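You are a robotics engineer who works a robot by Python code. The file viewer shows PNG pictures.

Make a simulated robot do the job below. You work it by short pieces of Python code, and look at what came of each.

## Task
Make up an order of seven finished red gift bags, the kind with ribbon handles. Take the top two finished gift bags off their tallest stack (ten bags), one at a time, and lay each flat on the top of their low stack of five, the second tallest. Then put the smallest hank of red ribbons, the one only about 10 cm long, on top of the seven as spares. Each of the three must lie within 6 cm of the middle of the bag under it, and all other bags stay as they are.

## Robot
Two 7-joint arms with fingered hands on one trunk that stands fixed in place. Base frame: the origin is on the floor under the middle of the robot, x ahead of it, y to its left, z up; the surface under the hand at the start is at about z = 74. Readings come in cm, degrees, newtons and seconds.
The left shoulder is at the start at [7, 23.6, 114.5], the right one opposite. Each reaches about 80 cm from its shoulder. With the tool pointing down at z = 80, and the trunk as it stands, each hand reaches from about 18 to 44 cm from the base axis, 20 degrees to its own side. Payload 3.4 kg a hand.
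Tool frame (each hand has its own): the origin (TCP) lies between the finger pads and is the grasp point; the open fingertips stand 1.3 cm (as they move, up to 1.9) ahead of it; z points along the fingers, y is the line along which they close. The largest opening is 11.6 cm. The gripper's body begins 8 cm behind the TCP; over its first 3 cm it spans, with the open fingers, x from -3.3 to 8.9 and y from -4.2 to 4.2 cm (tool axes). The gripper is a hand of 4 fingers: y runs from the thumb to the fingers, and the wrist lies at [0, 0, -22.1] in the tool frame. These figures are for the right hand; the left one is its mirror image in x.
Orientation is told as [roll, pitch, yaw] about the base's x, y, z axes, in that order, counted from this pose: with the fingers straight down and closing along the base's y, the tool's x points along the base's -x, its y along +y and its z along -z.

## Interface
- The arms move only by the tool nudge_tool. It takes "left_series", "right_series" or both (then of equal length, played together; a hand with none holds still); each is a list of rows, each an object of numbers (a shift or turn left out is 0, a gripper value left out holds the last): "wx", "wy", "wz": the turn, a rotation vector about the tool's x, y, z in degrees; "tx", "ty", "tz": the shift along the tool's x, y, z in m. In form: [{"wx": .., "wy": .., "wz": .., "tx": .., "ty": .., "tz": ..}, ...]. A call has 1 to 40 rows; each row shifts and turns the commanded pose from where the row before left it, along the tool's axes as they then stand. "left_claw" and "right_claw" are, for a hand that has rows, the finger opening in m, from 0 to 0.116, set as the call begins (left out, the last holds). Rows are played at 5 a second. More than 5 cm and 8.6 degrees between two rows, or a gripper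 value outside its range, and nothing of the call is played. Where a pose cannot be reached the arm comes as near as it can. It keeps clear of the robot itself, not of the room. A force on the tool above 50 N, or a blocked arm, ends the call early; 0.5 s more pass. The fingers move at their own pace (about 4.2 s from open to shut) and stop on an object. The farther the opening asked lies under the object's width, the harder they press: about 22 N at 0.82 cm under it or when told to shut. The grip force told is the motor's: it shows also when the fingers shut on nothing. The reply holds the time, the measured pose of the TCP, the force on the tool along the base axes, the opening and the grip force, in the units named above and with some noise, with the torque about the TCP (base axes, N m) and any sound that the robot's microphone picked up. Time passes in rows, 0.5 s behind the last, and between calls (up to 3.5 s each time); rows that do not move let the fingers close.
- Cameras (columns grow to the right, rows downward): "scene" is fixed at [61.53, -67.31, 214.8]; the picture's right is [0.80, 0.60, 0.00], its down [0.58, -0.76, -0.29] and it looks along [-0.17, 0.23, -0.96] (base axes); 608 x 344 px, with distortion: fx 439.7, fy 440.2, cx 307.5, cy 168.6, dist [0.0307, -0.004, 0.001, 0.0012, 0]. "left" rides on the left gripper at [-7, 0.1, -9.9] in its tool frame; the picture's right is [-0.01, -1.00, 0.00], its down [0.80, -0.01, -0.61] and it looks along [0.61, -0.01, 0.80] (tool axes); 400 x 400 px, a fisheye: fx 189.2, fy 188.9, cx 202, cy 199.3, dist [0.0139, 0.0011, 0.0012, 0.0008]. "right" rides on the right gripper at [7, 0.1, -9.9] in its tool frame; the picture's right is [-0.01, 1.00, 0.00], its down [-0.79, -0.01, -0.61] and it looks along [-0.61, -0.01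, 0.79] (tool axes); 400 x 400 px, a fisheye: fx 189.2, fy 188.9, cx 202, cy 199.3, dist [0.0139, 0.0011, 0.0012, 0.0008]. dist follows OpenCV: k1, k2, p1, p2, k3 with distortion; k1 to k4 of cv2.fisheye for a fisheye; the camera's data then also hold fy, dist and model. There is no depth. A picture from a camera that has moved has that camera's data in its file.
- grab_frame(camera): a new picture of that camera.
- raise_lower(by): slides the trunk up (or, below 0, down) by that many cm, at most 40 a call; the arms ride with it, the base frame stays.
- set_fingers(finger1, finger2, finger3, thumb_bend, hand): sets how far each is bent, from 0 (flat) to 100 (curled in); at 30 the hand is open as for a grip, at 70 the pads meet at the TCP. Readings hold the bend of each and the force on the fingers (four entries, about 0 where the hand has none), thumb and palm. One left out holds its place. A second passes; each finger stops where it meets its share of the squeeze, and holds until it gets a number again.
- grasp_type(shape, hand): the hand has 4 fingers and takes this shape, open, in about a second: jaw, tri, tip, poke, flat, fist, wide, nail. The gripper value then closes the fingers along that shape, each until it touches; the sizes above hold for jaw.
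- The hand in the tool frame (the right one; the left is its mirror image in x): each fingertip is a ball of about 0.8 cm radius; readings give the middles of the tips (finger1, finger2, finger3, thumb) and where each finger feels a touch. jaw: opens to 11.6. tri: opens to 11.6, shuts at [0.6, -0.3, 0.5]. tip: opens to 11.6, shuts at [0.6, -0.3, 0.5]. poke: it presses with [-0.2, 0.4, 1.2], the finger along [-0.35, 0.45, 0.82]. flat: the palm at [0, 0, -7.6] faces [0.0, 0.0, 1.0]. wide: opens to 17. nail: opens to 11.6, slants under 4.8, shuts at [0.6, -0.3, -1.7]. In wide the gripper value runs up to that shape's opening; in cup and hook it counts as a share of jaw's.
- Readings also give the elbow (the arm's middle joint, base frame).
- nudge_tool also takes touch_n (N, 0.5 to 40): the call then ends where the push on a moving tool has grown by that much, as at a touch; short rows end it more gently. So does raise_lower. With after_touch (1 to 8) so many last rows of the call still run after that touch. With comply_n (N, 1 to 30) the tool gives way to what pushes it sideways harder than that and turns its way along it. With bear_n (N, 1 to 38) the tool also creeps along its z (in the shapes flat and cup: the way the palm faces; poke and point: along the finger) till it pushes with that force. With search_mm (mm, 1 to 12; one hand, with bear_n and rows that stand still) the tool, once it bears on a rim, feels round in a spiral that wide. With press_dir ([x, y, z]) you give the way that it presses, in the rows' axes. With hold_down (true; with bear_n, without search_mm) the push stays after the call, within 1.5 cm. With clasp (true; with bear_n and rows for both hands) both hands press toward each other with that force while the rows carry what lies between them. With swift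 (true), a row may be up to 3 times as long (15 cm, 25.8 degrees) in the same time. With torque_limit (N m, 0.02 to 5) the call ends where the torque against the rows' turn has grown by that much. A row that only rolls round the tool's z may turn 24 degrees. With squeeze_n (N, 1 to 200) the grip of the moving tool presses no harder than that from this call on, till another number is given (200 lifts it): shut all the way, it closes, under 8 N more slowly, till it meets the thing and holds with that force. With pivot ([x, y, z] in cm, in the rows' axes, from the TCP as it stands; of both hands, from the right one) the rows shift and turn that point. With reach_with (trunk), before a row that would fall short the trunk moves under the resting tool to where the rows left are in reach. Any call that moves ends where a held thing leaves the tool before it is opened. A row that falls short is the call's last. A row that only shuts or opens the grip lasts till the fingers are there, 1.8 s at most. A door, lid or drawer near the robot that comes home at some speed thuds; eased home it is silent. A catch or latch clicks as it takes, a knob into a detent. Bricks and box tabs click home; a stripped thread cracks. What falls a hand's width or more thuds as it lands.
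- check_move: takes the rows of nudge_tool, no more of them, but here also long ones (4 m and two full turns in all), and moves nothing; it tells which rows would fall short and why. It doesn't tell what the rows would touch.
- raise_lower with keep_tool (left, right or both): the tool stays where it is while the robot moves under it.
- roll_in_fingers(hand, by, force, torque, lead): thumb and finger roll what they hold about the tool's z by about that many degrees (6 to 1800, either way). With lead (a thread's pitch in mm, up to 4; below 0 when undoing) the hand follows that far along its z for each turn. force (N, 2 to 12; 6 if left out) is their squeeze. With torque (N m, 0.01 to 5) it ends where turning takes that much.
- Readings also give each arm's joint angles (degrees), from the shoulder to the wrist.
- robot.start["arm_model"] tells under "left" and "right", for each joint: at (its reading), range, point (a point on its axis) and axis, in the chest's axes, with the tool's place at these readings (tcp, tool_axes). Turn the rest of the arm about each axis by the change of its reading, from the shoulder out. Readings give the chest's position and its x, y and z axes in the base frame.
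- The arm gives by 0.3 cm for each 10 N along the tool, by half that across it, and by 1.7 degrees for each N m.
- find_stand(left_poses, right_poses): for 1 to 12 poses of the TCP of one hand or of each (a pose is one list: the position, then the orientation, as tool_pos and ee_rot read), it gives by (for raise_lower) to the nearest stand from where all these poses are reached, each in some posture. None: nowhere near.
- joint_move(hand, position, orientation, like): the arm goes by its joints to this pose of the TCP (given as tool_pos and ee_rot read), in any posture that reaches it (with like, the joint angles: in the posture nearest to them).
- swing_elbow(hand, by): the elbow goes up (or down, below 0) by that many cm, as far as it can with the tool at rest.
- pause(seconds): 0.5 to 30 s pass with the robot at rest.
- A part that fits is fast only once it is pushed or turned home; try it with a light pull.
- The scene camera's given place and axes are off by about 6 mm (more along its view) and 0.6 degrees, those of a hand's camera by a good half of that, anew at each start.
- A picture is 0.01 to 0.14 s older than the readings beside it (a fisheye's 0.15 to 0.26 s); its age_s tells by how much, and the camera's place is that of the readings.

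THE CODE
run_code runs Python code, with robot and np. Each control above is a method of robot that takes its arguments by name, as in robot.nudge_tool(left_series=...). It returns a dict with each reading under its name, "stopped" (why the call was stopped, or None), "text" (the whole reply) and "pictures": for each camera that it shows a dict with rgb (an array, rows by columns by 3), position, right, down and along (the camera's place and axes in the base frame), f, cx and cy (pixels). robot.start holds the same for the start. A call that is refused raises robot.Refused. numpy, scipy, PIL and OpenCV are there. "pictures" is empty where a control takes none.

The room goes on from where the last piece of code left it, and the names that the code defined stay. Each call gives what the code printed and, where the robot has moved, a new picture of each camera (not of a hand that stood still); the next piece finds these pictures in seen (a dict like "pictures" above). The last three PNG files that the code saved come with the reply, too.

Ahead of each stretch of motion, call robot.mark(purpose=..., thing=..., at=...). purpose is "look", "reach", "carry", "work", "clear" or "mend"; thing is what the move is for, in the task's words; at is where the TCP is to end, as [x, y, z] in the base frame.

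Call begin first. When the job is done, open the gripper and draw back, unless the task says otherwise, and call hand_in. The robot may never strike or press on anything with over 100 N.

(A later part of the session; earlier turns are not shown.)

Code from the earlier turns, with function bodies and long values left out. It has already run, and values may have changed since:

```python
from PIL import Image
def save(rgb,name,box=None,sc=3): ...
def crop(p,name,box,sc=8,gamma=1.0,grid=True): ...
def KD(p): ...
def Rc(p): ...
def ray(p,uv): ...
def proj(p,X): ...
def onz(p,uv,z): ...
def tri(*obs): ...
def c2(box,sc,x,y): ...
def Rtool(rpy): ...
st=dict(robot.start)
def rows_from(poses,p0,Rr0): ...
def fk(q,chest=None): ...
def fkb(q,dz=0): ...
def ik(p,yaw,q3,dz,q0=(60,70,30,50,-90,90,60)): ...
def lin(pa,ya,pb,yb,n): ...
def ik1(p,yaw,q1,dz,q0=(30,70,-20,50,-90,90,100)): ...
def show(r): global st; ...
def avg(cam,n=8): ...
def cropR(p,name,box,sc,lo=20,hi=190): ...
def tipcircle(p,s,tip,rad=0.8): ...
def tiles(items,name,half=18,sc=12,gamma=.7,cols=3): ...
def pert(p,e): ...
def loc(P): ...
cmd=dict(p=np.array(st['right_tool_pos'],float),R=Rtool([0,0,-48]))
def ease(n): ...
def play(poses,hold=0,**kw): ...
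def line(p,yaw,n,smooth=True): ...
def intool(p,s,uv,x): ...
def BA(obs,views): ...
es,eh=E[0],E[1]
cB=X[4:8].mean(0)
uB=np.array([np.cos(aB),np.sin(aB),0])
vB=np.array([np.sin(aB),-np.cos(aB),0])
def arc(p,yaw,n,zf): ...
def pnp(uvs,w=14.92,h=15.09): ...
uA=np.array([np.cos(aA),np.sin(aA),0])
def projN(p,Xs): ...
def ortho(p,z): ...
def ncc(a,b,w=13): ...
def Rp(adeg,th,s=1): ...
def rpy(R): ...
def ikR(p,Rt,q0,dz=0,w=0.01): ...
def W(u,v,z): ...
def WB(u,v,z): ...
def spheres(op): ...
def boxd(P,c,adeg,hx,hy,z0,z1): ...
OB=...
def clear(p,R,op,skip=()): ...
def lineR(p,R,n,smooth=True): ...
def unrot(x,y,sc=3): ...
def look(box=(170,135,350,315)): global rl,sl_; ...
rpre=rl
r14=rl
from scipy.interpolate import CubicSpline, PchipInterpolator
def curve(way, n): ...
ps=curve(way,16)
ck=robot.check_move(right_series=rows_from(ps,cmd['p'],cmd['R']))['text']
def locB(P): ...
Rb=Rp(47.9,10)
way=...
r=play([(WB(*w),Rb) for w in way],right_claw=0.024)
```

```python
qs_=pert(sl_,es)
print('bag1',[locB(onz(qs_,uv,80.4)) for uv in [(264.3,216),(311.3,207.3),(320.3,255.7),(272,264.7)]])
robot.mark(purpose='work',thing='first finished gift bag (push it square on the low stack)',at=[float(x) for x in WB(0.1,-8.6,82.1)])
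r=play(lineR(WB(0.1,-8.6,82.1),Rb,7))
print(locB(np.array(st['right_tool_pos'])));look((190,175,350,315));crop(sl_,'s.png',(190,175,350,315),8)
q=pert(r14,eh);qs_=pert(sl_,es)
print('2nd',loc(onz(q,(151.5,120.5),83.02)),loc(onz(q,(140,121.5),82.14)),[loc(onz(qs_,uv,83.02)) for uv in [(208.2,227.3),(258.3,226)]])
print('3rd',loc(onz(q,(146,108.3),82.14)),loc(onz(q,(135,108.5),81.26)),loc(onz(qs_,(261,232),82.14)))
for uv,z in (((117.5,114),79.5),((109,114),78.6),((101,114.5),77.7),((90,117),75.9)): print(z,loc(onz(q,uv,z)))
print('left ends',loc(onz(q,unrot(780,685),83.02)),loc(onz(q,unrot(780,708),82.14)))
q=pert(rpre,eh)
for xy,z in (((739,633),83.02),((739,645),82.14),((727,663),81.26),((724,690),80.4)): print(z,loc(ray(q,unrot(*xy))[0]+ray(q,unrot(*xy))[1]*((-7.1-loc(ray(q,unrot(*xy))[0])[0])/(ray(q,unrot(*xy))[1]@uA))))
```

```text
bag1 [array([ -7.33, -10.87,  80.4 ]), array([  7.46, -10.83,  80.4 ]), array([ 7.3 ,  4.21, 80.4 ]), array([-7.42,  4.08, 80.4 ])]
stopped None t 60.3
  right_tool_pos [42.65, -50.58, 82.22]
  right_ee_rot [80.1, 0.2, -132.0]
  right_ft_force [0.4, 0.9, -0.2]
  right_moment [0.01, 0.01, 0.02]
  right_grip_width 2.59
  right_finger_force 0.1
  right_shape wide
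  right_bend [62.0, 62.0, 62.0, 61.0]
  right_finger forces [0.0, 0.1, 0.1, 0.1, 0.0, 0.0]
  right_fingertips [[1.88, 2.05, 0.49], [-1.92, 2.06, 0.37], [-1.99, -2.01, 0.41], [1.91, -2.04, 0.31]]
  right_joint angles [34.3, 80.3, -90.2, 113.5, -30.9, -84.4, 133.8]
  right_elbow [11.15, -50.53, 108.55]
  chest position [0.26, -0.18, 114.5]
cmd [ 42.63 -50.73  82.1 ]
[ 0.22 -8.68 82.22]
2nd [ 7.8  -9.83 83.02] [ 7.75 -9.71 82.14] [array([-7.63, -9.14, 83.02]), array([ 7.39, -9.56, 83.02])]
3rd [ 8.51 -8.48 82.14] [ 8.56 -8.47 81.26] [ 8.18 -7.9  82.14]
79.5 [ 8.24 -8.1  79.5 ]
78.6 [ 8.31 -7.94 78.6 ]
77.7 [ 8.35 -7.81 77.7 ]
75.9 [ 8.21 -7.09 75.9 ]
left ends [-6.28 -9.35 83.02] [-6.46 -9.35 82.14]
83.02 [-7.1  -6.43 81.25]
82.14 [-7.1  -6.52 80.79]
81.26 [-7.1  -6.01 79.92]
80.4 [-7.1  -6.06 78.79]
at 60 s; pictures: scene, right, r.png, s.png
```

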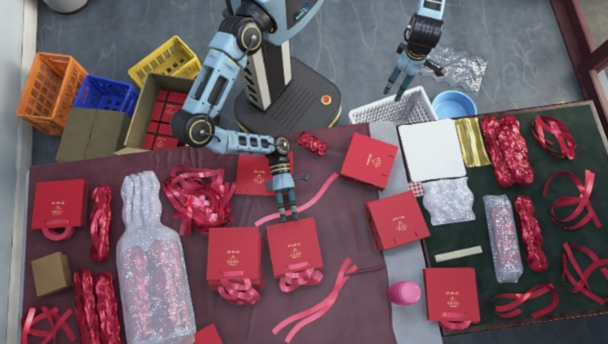

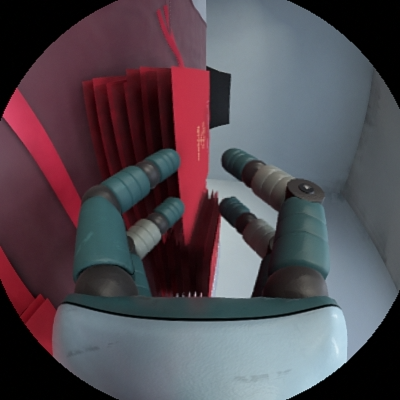

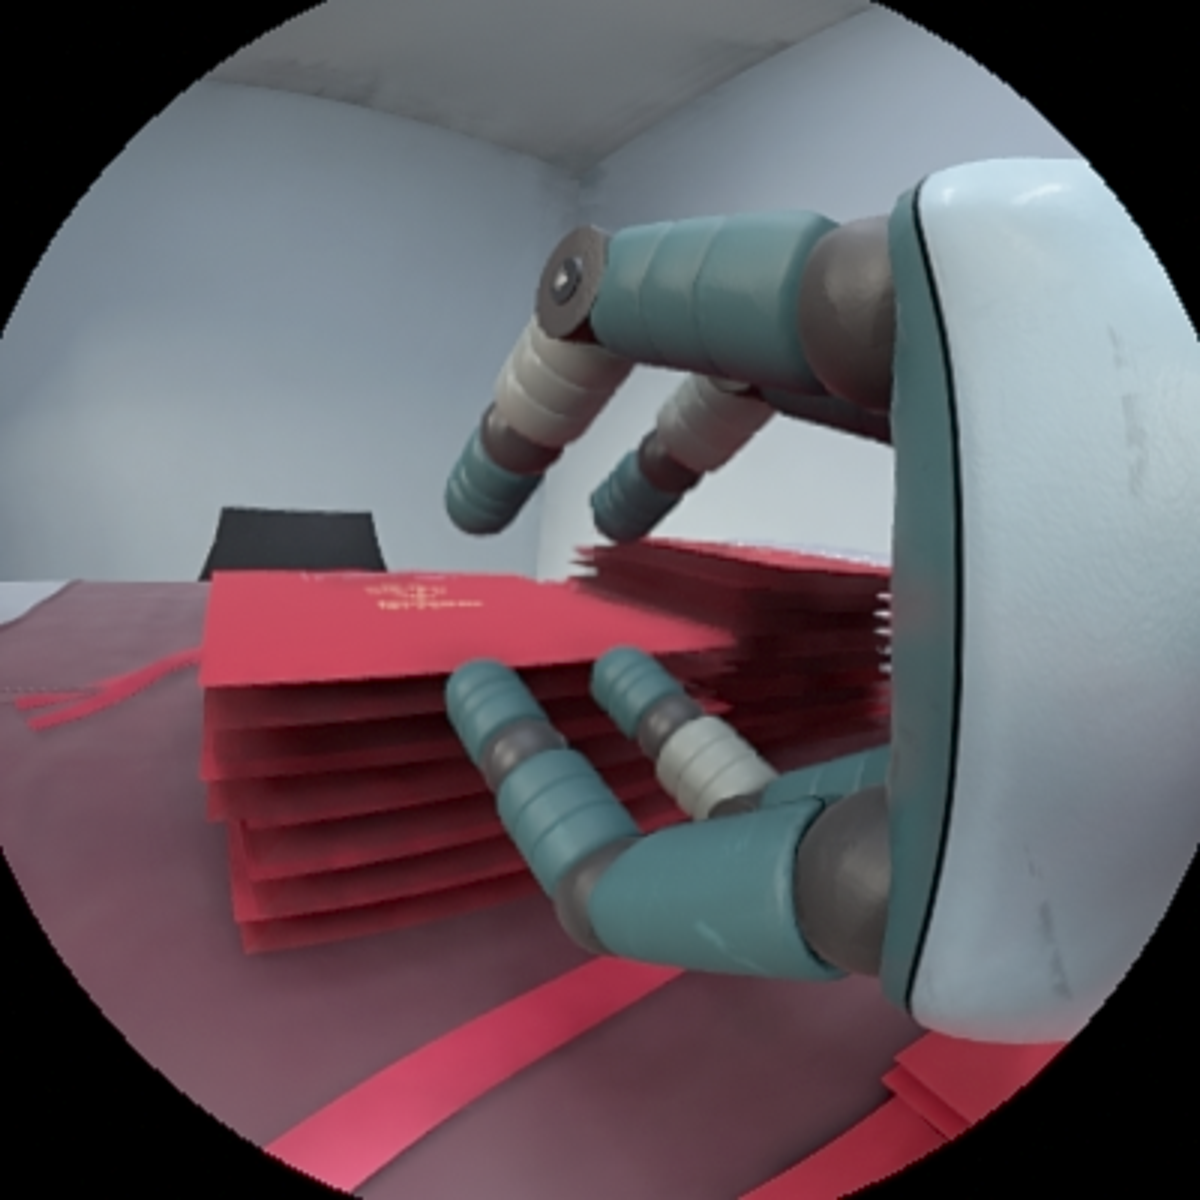

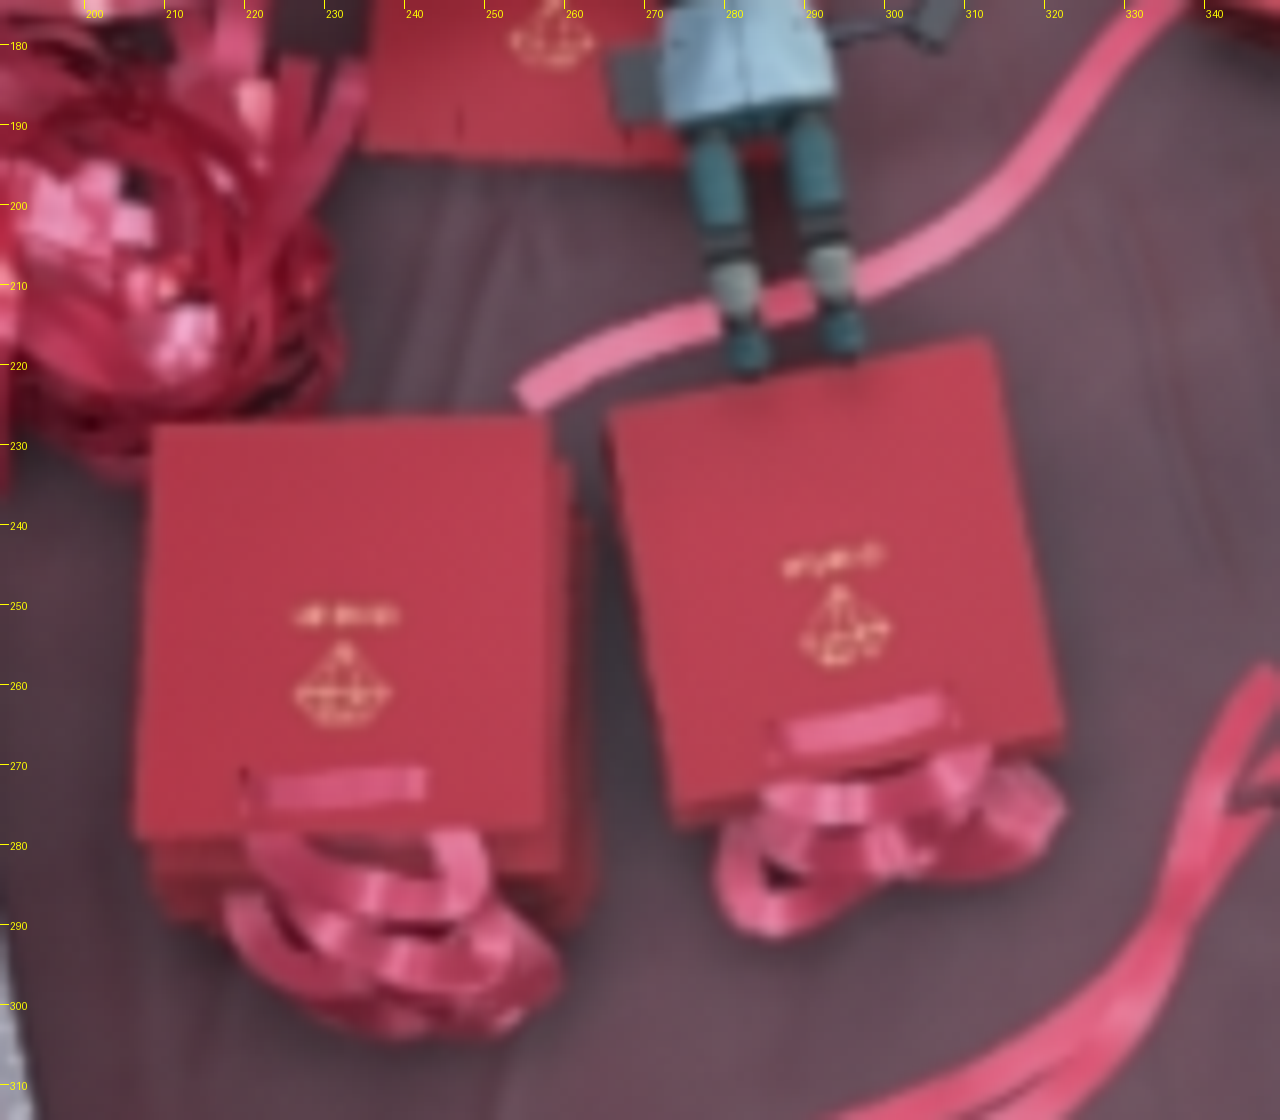

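```python
print([locB(onz(qs_,uv,80.4)) for uv in [(265.3,225.5),(313.3,216.3)]])
OB.pop('top');OB['sec']=(W(.1,-1.8,0),38.5,7.5,7.55,82.1,82.97);OB['B']=(cB,47.9,7.7,7.85,74,80.4)
pg=W(3.5,-9.05,82.55)
robot.mark(purpose='reach',thing='second finished gift bag',at=[float(x) for x in pg])
way=[(cmd['p'],47.9,10),(W(15.8,-13.7,82.3),47,10),(W(10,-13.6,82.5),42.5,8),(W(4.3,-12.6,82.55),38.8,6),(W(3.5,-10.8,82.55),38.5,6),(pg,38.5,6)]
ps=curve(way,14)
for p,R in ps[:11]: print(loc(p),clear(p,R,2.6))
ck=robot.check_move(right_series=rows_from(ps,cmd['p'],cmd['R']))['text'];print(ck)
if ck.startswith('every'):
    r=play(ps);print(loc(np.array(st['right_tool_pos'])));look();crop(sl_,'s.png',(190,185,300,310),10)
```

```text
[array([-7.5, -7.9, 80.4]), array([ 7.53, -7.93, 80.4 ])]
[ 16.5  -12.52  82.13] {'sec': 6.9, 'A': 6.4, 'B': 0.0, 'heap': 9.8, 'table': 2.7, 'hank': 3.7}
[ 16.24 -13.13  82.22] {'sec': 6.8, 'A': 6.6, 'B': 0.7, 'heap': 9.9, 'table': 2.7, 'hank': 3.5}
[ 15.64 -13.81  82.31] {'sec': 6.5, 'A': 6.5, 'B': 1.4, 'heap': 9.9, 'table': 2.8, 'hank': 3.5}
[ 14.49 -14.14  82.38] {'sec': 5.7, 'A': 6.0, 'B': 1.9, 'heap': 9.4, 'table': 2.9, 'hank': 3.9}
[ 12.83 -14.05  82.44] {'sec': 4.4, 'A': 5.1, 'B': 2.1, 'heap': 8.2, 'table': 2.9, 'hank': 4.5}
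[ 10.87 -13.72  82.49] {'sec': 3.1, 'A': 4.3, 'B': 2.1, 'heap': 6.7, 'table': 2.9, 'hank': 5.4}
[  8.9  -13.55  82.51] {'sec': 2.6, 'A': 4.2, 'B': 2.2, 'heap': 5.3, 'table': 2.8, 'hank': 6.4}
[  6.77 -13.52  82.54] {'sec': 2.7, 'A': 4.1, 'B': 2.5, 'heap': 3.9, 'table': 2.8, 'hank': 7.5}
[  5.02 -13.16  82.55] {'sec': 2.5, 'A': 3.8, 'B': 2.8, 'heap': 2.8, 'table': 2.8, 'hank': 8.7}
[  4.04 -12.18  82.55] {'sec': 1.7, 'A': 2.8, 'B': 2.8, 'heap': 2.1, 'table': 2.8, 'hank': 9.6}
[  3.53 -10.89  82.55] {'sec': 1.0, 'A': 1.5, 'B': 2.9, 'heap': 1.4, 'table': 2.8, 'hank': 10.4}
every row is in reach
right fingertips at the last pose, as now bent (base frame): [[36.0, -60.5, 84.5], [33.0, -62.8, 84.5], [32.8, -62.5, 80.5], [35.8, -60.1, 80.5]]
stopped None t 63.5
  right_tool_pos [34.05, -61.1, 82.48]
  right_ee_rot [83.8, -0.1, -141.5]
  right_ft_force [0.5, -0.2, 0.3]
  right_moment [0.0, -0.01, 0.02]
  right_grip_width 2.59
  right_finger_force 0.0
  right_shape wide
  right_bend [62.0, 62.0, 62.0, 61.0]
  right_finger forces [0.0, 0.0, 0.1, 0.0, 0.1, 0.0]
  right_fingertips [[1.88, 2.05, 0.49], [-1.92, 2.06, 0.37], [-1.99, -2.01, 0.41], [1.91, -2.04, 0.31]]
  right_joint angles [26.5, 90.1, -92.5, 109.2, -31.6, -85.7, 149.6]
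  right_elbow [8.16, -50.89, 111.86]
  chest position [0.24, -0.2, 114.5]
cmd [ 34.11 -61.18  82.55]
[ 3.5  -9.15 82.48]
at 63 s; pictures: scene, right, r.png, s.png
```

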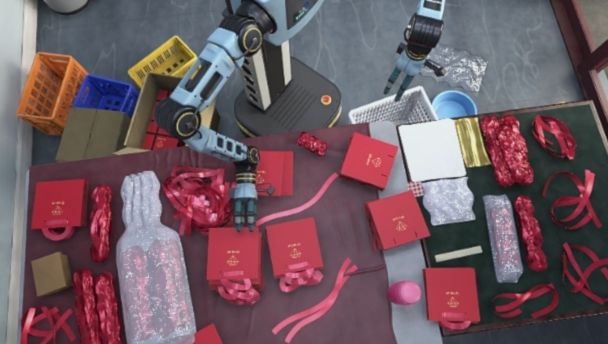

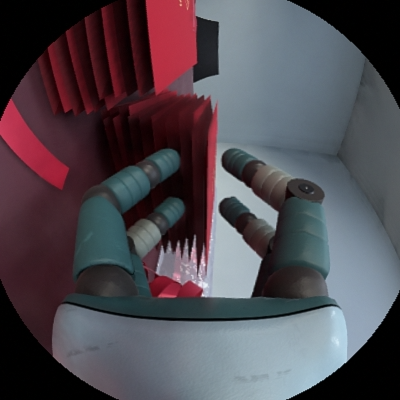

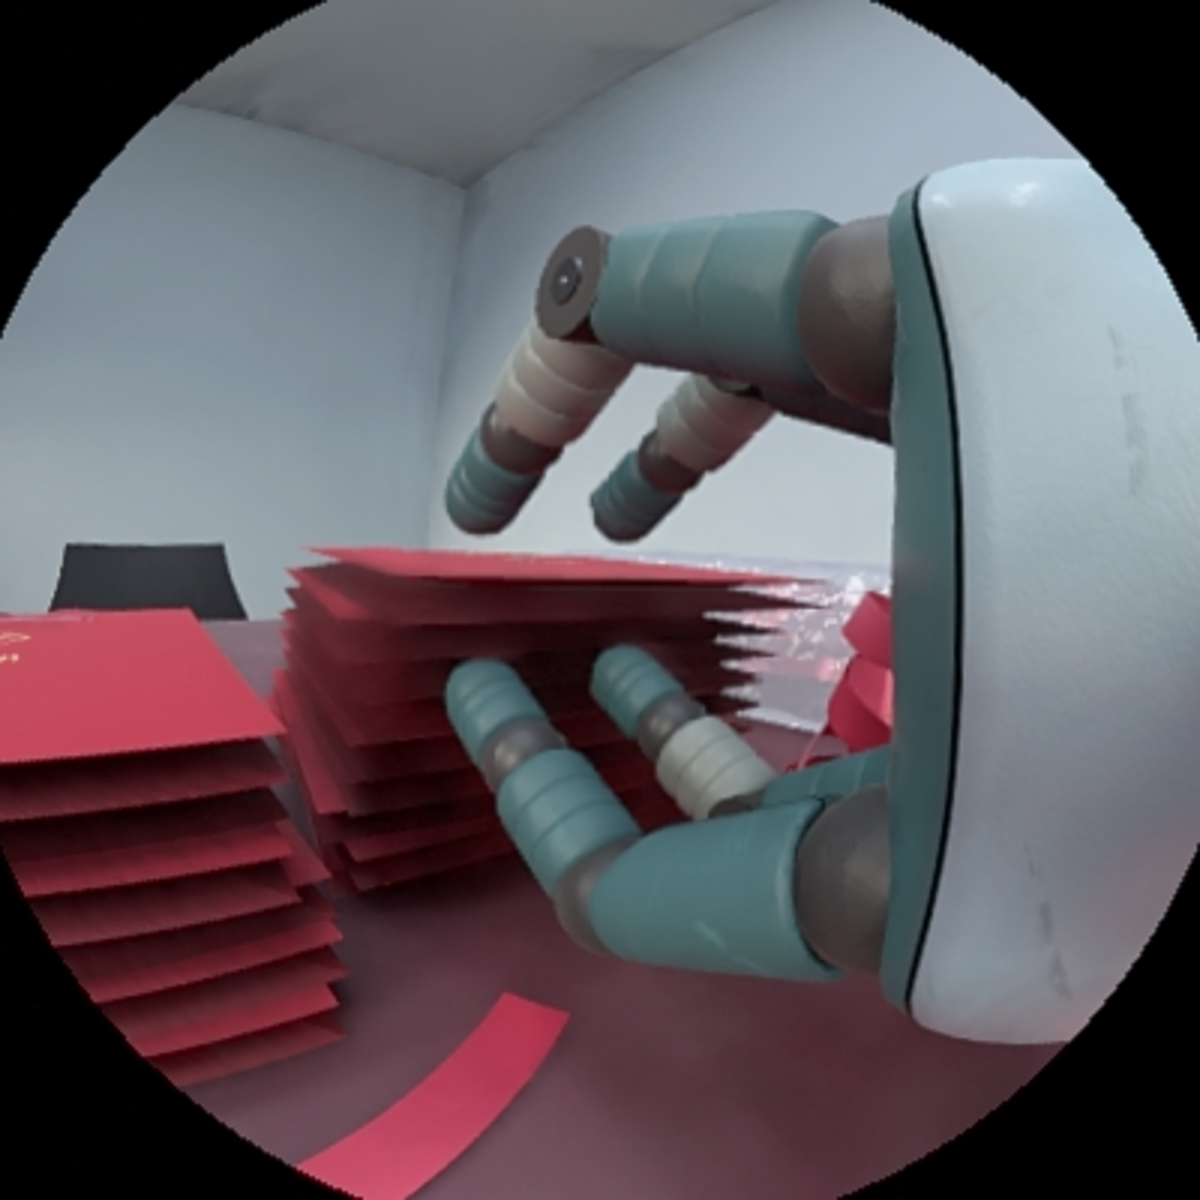

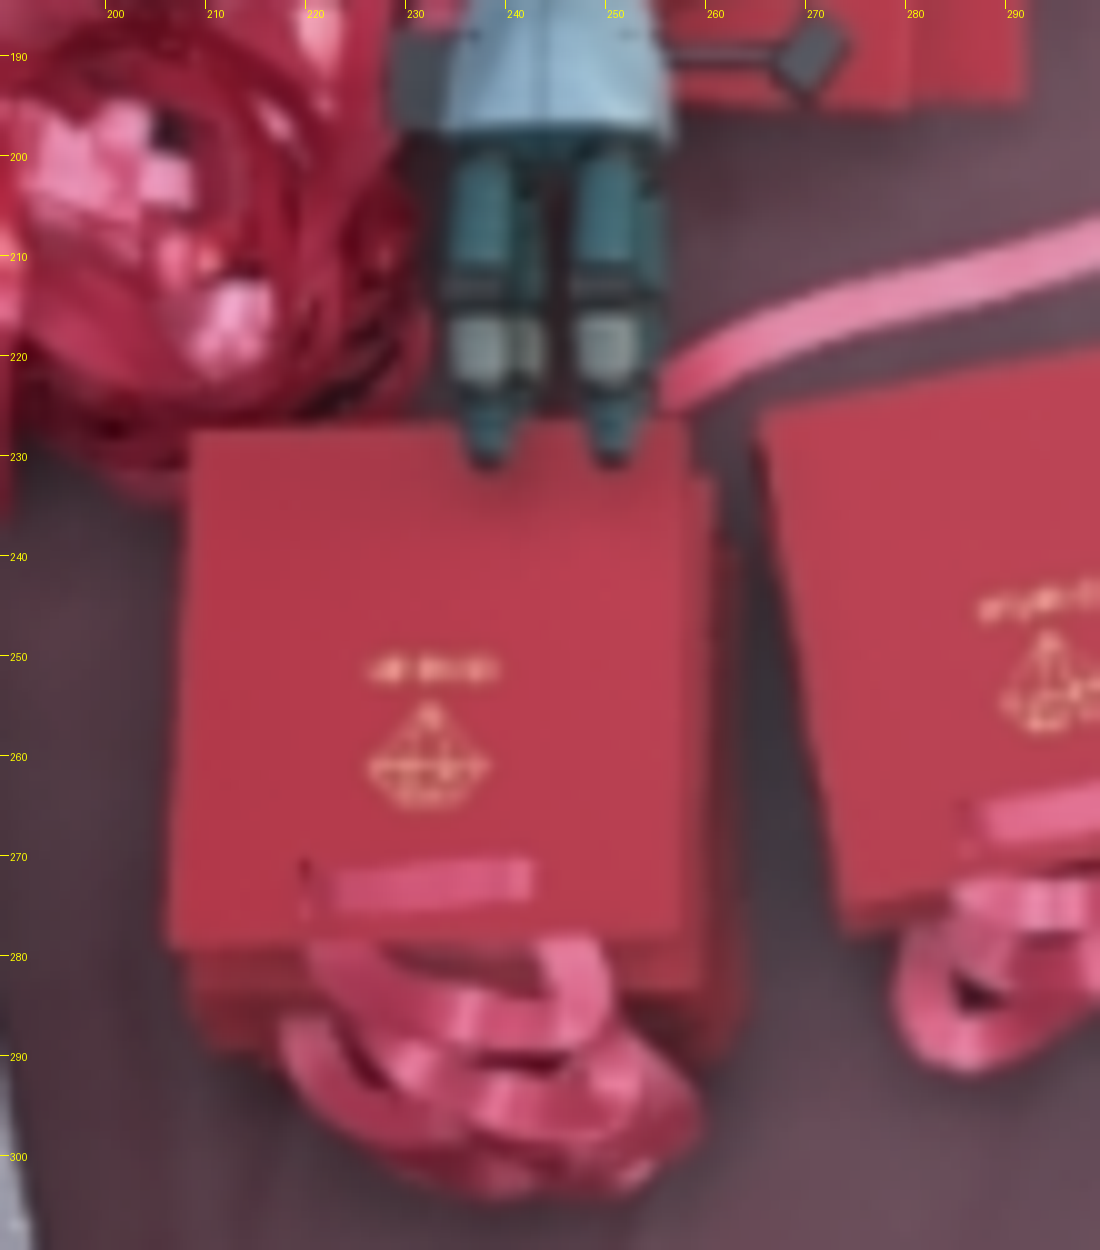

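```python
pg2=W(3.5,-8.9,82.6)
r=play([(pg2,cmd['R'])],hold=3,right_claw=0.0,squeeze_n=11)
if r['right_grip_width']>0.25 and len(r.get('right_touch',[]))>=4:
    robot.mark(purpose='carry',thing='second finished gift bag',at=[float(x) for x in WB(3.6,-9.3,81)])
    r=play(lineR(W(3.6,-9.2,85.3),Rp(38.5,4),7))
look()
```

```text
stopped None t 64.8
  right_tool_pos [34.2, -61.26, 82.47]
  right_ee_rot [83.8, -0.1, -141.5]
  right_ft_force [0.3, -0.1, 0.1]
  right_mean force [0.0, -0.16, -0.02]
  right_moment [-0.05, -0.02, 0.01]
  right_grip_width 0.76
  right_finger_force 11.7
  right_shape wide
  right_bend [69.0, 69.0, 69.0, 68.0]
  right_finger forces [6.6, 5.8, 5.7, 0.0, 6.7, 0.1]
  right_fingertips [[1.97, 1.02, 0.46], [-1.98, 1.03, 0.44], [-1.92, -1.07, 0.41], [1.88, -0.97, 0.44]]
  right_touch [[1.91, 0.37, 0.43], [-1.82, 0.4, 0.43], [-1.87, -0.43, 0.33], [1.84, -0.43, 0.3]]
  right_joint angles [26.6, 90.1, -92.4, 108.9, -31.5, -85.4, 149.6]
  right_elbow [8.31, -50.66, 112.08]
  chest position [0.24, -0.2, 114.5]
cmd [ 34.2 -61.3  82.6]
stopped None t 66.7
  right_tool_pos [34.03, -60.94, 85.17]
  right_ee_rot [86.0, -0.2, -141.5]
  right_ft_force [0.2, 0.2, 0.2]
  right_moment [0.03, -0.01, 0.02]
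  right_grip_width 0.8
  right_finger_force 11.0
  right_shape wide
  right_bend [70.0, 70.0, 70.0, 68.0]
  right_finger forces [8.4, 7.3, 7.4, 0.0, 8.6, 0.0]
  right_fingertips [[1.95, 0.92, 0.46], [-1.88, 0.91, 0.32], [-1.94, -0.9, 0.3], [1.86, -0.92, 0.24]]
  right_touch [[1.88, 0.4, 0.42], [-1.99, 0.33, 0.25], [-1.9, -0.31, 0.33], [2.01, -0.39, 0.33]]
  right_joint angles [26.9, 93.6, -91.5, 113.4, -32.2, -87.5, 148.0]
  right_elbow [7.38, -51.09, 113.57]
  chest position [0.24, -0.2, 114.5]
cmd [ 34.1 -61.   85.3]
at 67 s; pictures: scene, right, s.png, r.png
```

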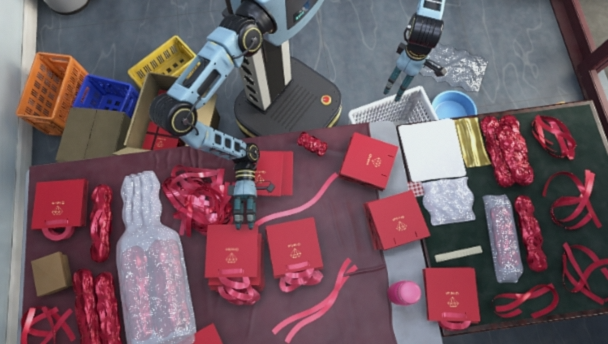

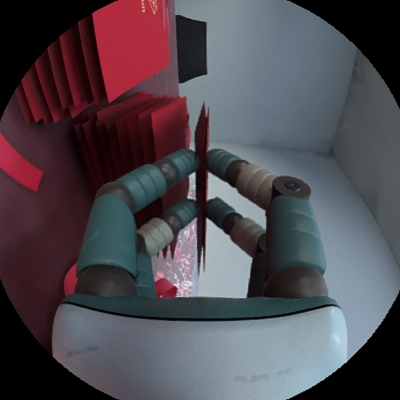

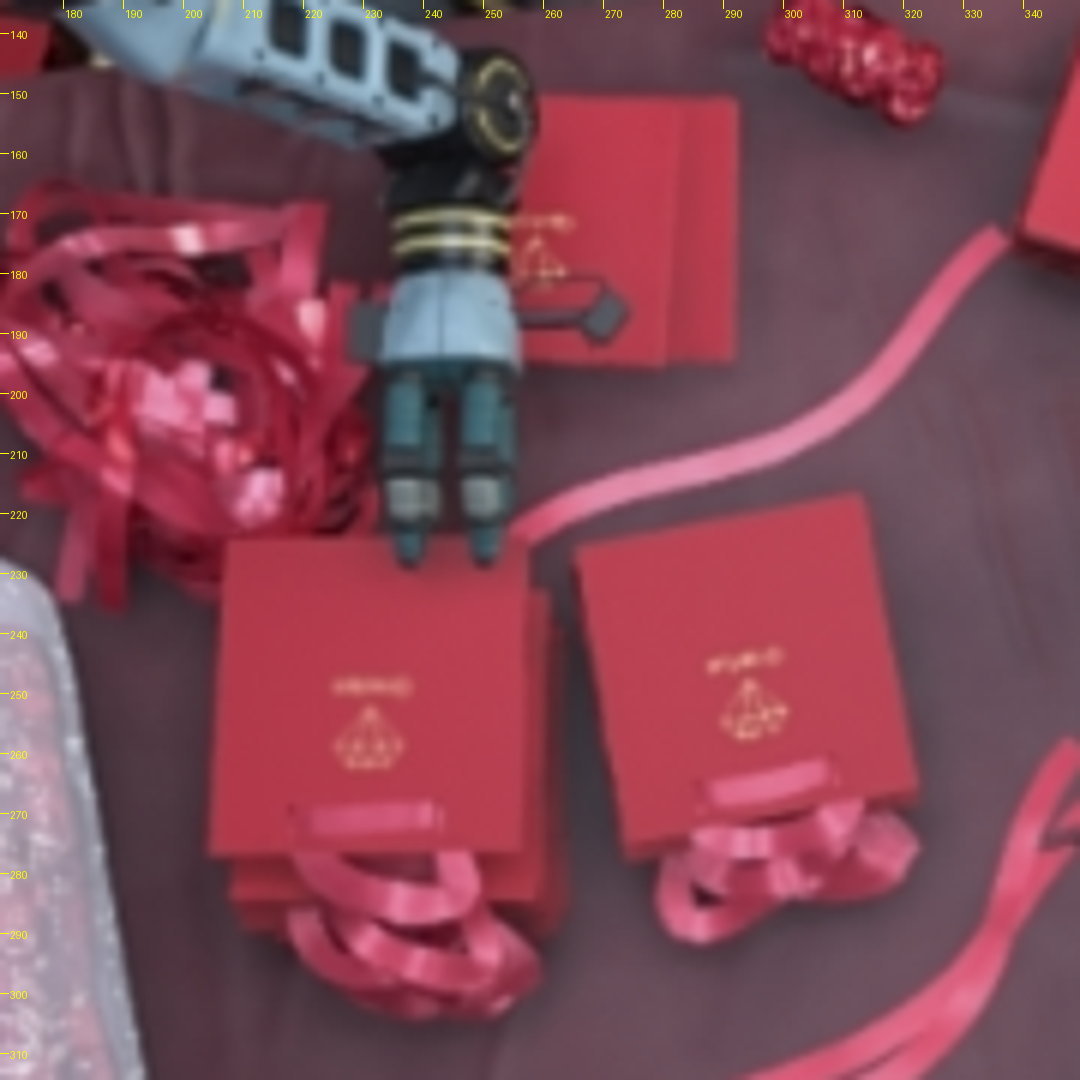

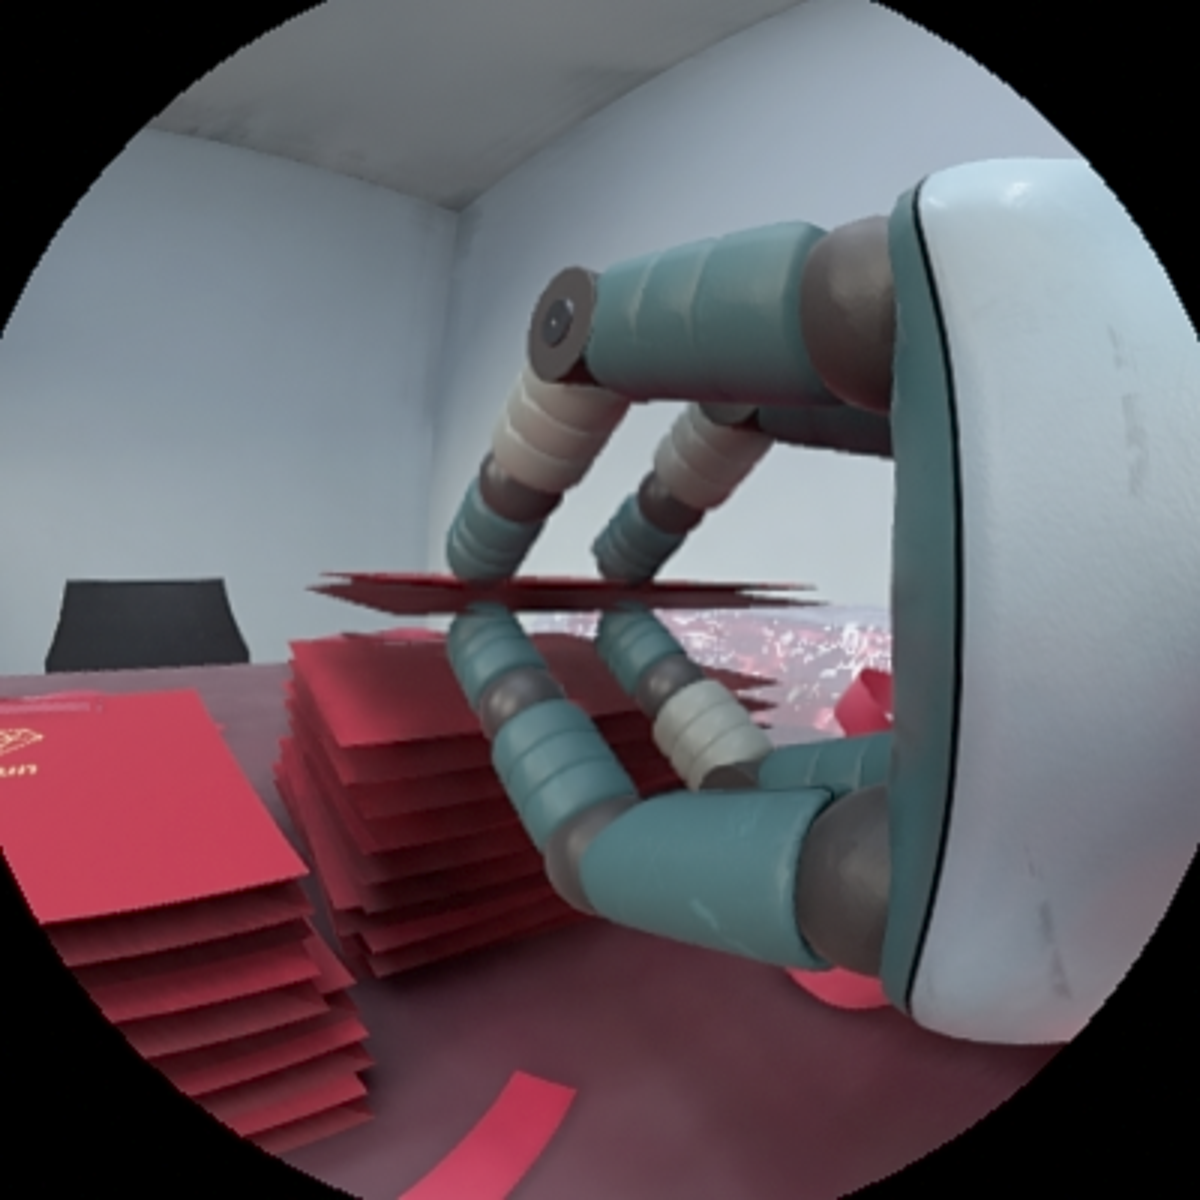

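```python
way=[(cmd['p'],38.5,4),(W(11,-10.6,85.5),42.5,4),(WB(1.6,-9.3,85.2),47.5,5),(WB(3.6,-9.4,83.5),48.2,7.5),(WB(3.6,-9.3,81.0),48.2,9.5)]
ps=curve(way,16)
for p,R in ps[-3:]: print(clear(p,R,.5,skip=('sec',)))
ck=robot.check_move(right_series=rows_from(ps,cmd['p'],cmd['R']))['text'];print(ck)
if ck.startswith('every'):
    r=play(ps);print(locB(np.array(st['right_tool_pos'])));look((190,115,370,315))
```

```text
{'A': 9.9, 'B': 0.4, 'heap': 12.9, 'table': 2.9, 'hank': 1.4}
{'A': 9.8, 'B': 0.3, 'heap': 12.7, 'table': 2.3, 'hank': 1.0}
{'A': 9.8, 'B': 0.3, 'heap': 12.7, 'table': 2.0, 'hank': 0.9}
every row is in reach
right fingertips at the last pose, as now bent (base frame): [[46.2, -46.6, 81.8], [43.6, -49.4, 81.8], [43.3, -49.2, 80.0], [45.9, -46.3, 80.0]]
stopped None t 70.3
  right_tool_pos [44.39, -47.68, 80.93]
  right_ee_rot [80.5, -0.1, -131.8]
  right_ft_force [-0.9, -0.5, 0.9]
  right_moment [-0.11, -0.03, -0.02]
  right_grip_width 0.76
  right_finger_force 10.8
  right_shape wide
  right_bend [70.0, 70.0, 69.0, 68.0]
  right_finger forces [8.6, 8.4, 7.0, 0.0, 9.8, 0.1]
  right_fingertips [[1.9, 0.92, 0.32], [-1.88, 0.91, 0.32], [-1.91, -0.97, 0.47], [1.87, -0.9, 0.37]]
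  right_touch [[1.91, 0.27, 0.39], [-1.92, 0.29, 0.42], [-1.88, -0.38, 0.24], [1.87, -0.5, 0.31]]
  right_joint angles [35.3, 73.4, -90.4, 110.5, -30.7, -87.3, 131.0]
  right_elbow [13.13, -49.05, 106.31]
  chest position [0.27, -0.17, 114.54]
cmd [ 44.45 -47.66  81.  ]
[ 3.54 -9.34 80.93]
at 70 s; pictures: scene, right, s.png, r.png
```

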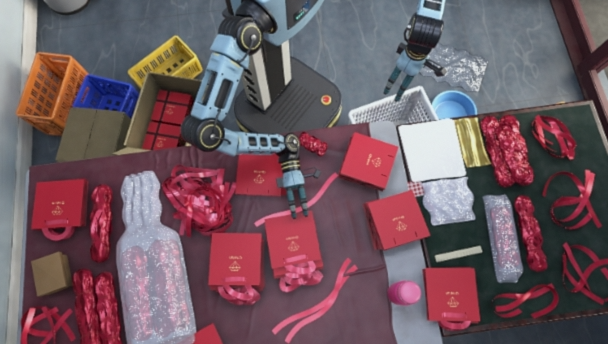

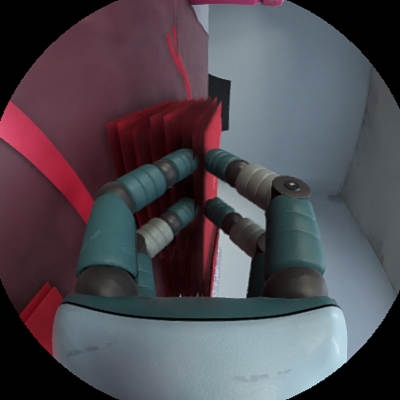

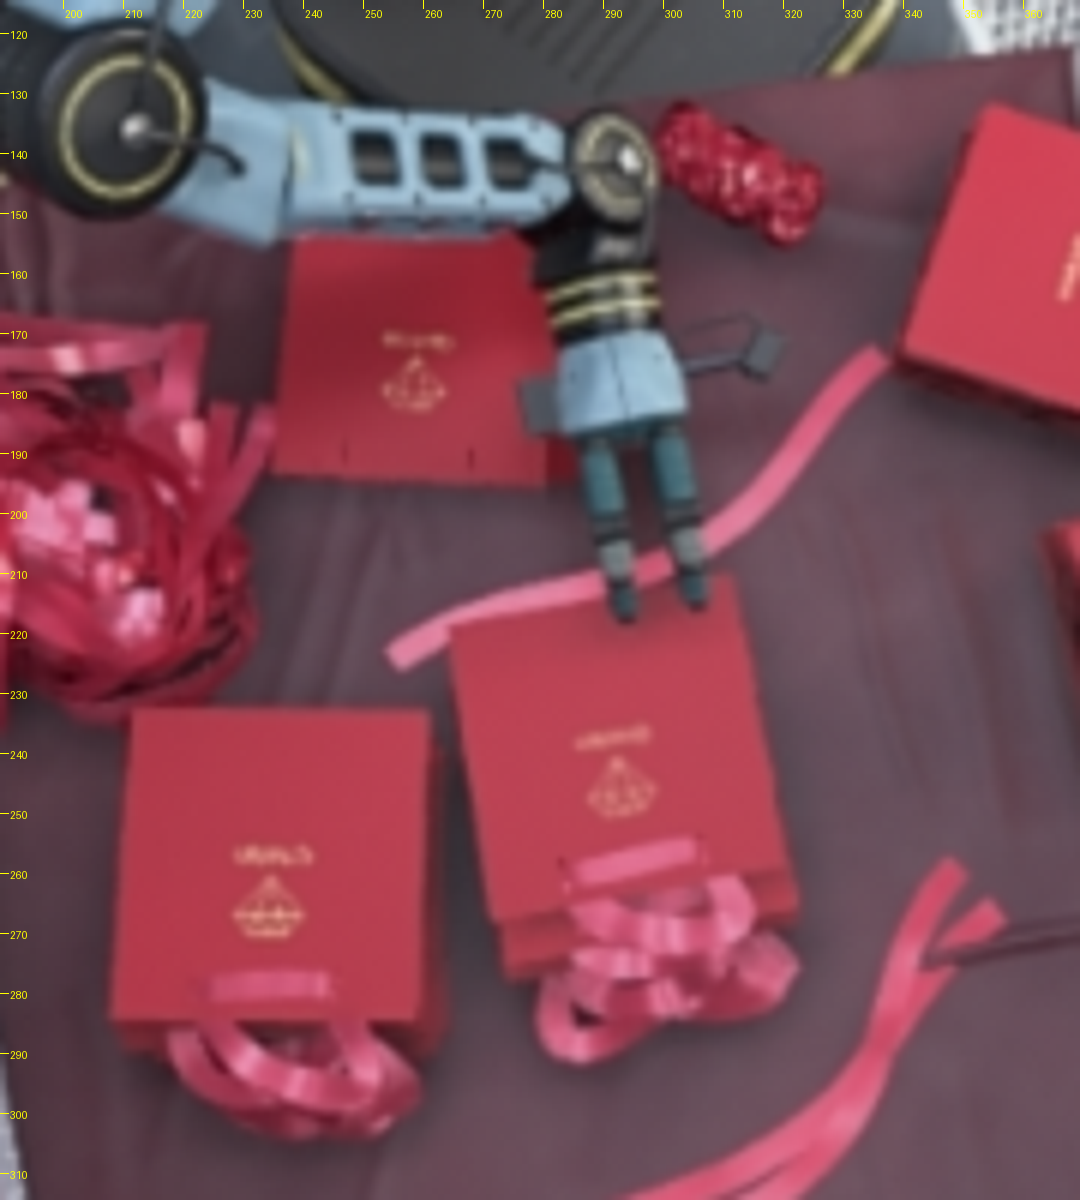

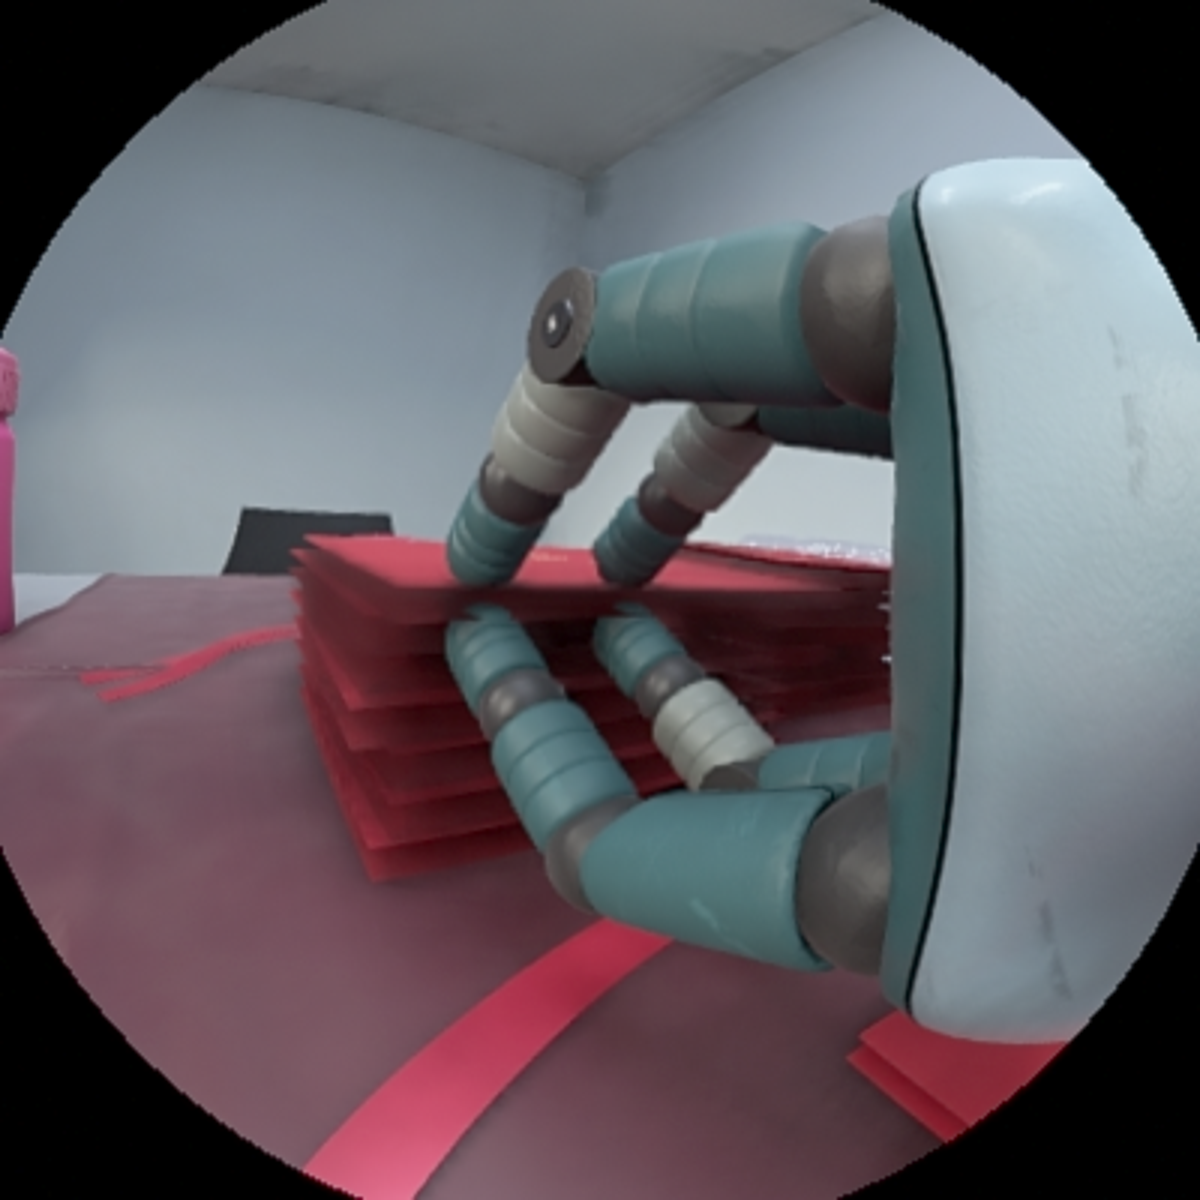

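```python
robot.mark(purpose='clear',thing='second finished gift bag',at=[float(x) for x in WB(0.0,-11.3,83.0)])
way=[(3.6,-9.3,81.0),(3.6,-9.3,81.0),(3.6,-9.4,81.0),(3.5,-10,81.05),(3.1,-11.0,81.2),(2.2,-11.6,81.7),(1.1,-11.7,82.4),(0.3,-11.6,82.85),(0.0,-11.3,83.0)]
r=play([(WB(*w),Rp(48.2-.3*min(1,i/6),9.5+.5*min(1,i/6))) for i,w in enumerate(way)],right_claw=0.024)
s_=avg('scene',3);crop(s_,'a.png',(230,175,350,305),6)
zr=st['right_tool_pos'][2]
if not r['stopped'] and r['right_grip_width']>2:
    robot.mark(purpose='work',thing='second finished gift bag (push it square on the low stack)',at=[float(x) for x in WB(0,-8.6,83.05)])
    r=play(lineR(WB(0,-8.6,83.05),Rb,6))
print(locB(np.array(st['right_tool_pos'])));look((190,115,370,315))
```

```text
stopped None t 73.3
  right_tool_pos [40.62, -48.99, 82.92]
  right_ee_rot [80.0, 0.1, -131.9]
  right_ft_force [-0.2, -0.2, 0.1]
  right_moment [0.0, -0.01, 0.02]
  right_grip_width 2.5
  right_finger_force 0.0
  right_shape wide
  right_bend [61.0, 62.0, 62.0, 61.0]
  right_finger forces [0.0, 0.0, 0.0, 0.1, 0.0, 0.0]
  right_fingertips [[1.86, 2.05, 0.46], [-1.9, 1.98, 0.49], [-1.89, -1.99, 0.42], [1.91, -2.01, 0.36]]
  right_joint angles [32.6, 81.8, -91.0, 119.0, -32.1, -88.7, 133.4]
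  right_elbow [10.63, -50.02, 108.98]
  chest position [0.26, -0.17, 114.54]
cmd [ 40.56 -48.99  83.  ]
stopped None t 74.8
  right_tool_pos [42.62, -50.85, 83.06]
  right_ee_rot [80.0, 0.0, -131.9]
  right_ft_force [-0.3, -0.5, 0.5]
  right_moment [-0.02, 0.03, 0.02]
  right_grip_width 2.5
  right_finger_force 0.2
  right_shape wide
  right_bend [61.0, 62.0, 62.0, 61.0]
  right_finger forces [0.0, 0.1, 0.1, 0.0, 0.0, 0.0]
  right_fingertips [[1.86, 2.05, 0.46], [-1.9, 1.98, 0.49], [-1.89, -1.99, 0.42], [1.91, -2.01, 0.36]]
  right_joint angles [34.0, 81.9, -89.2, 115.3, -30.6, -84.1, 133.1]
  right_elbow [10.8, -50.19, 108.99]
  chest position [0.26, -0.18, 114.54]
cmd [ 42.56 -50.8   83.05]
[ 0.   -8.52 83.06]
at 75 s; pictures: scene, right, a.png, s.png, r.png
```

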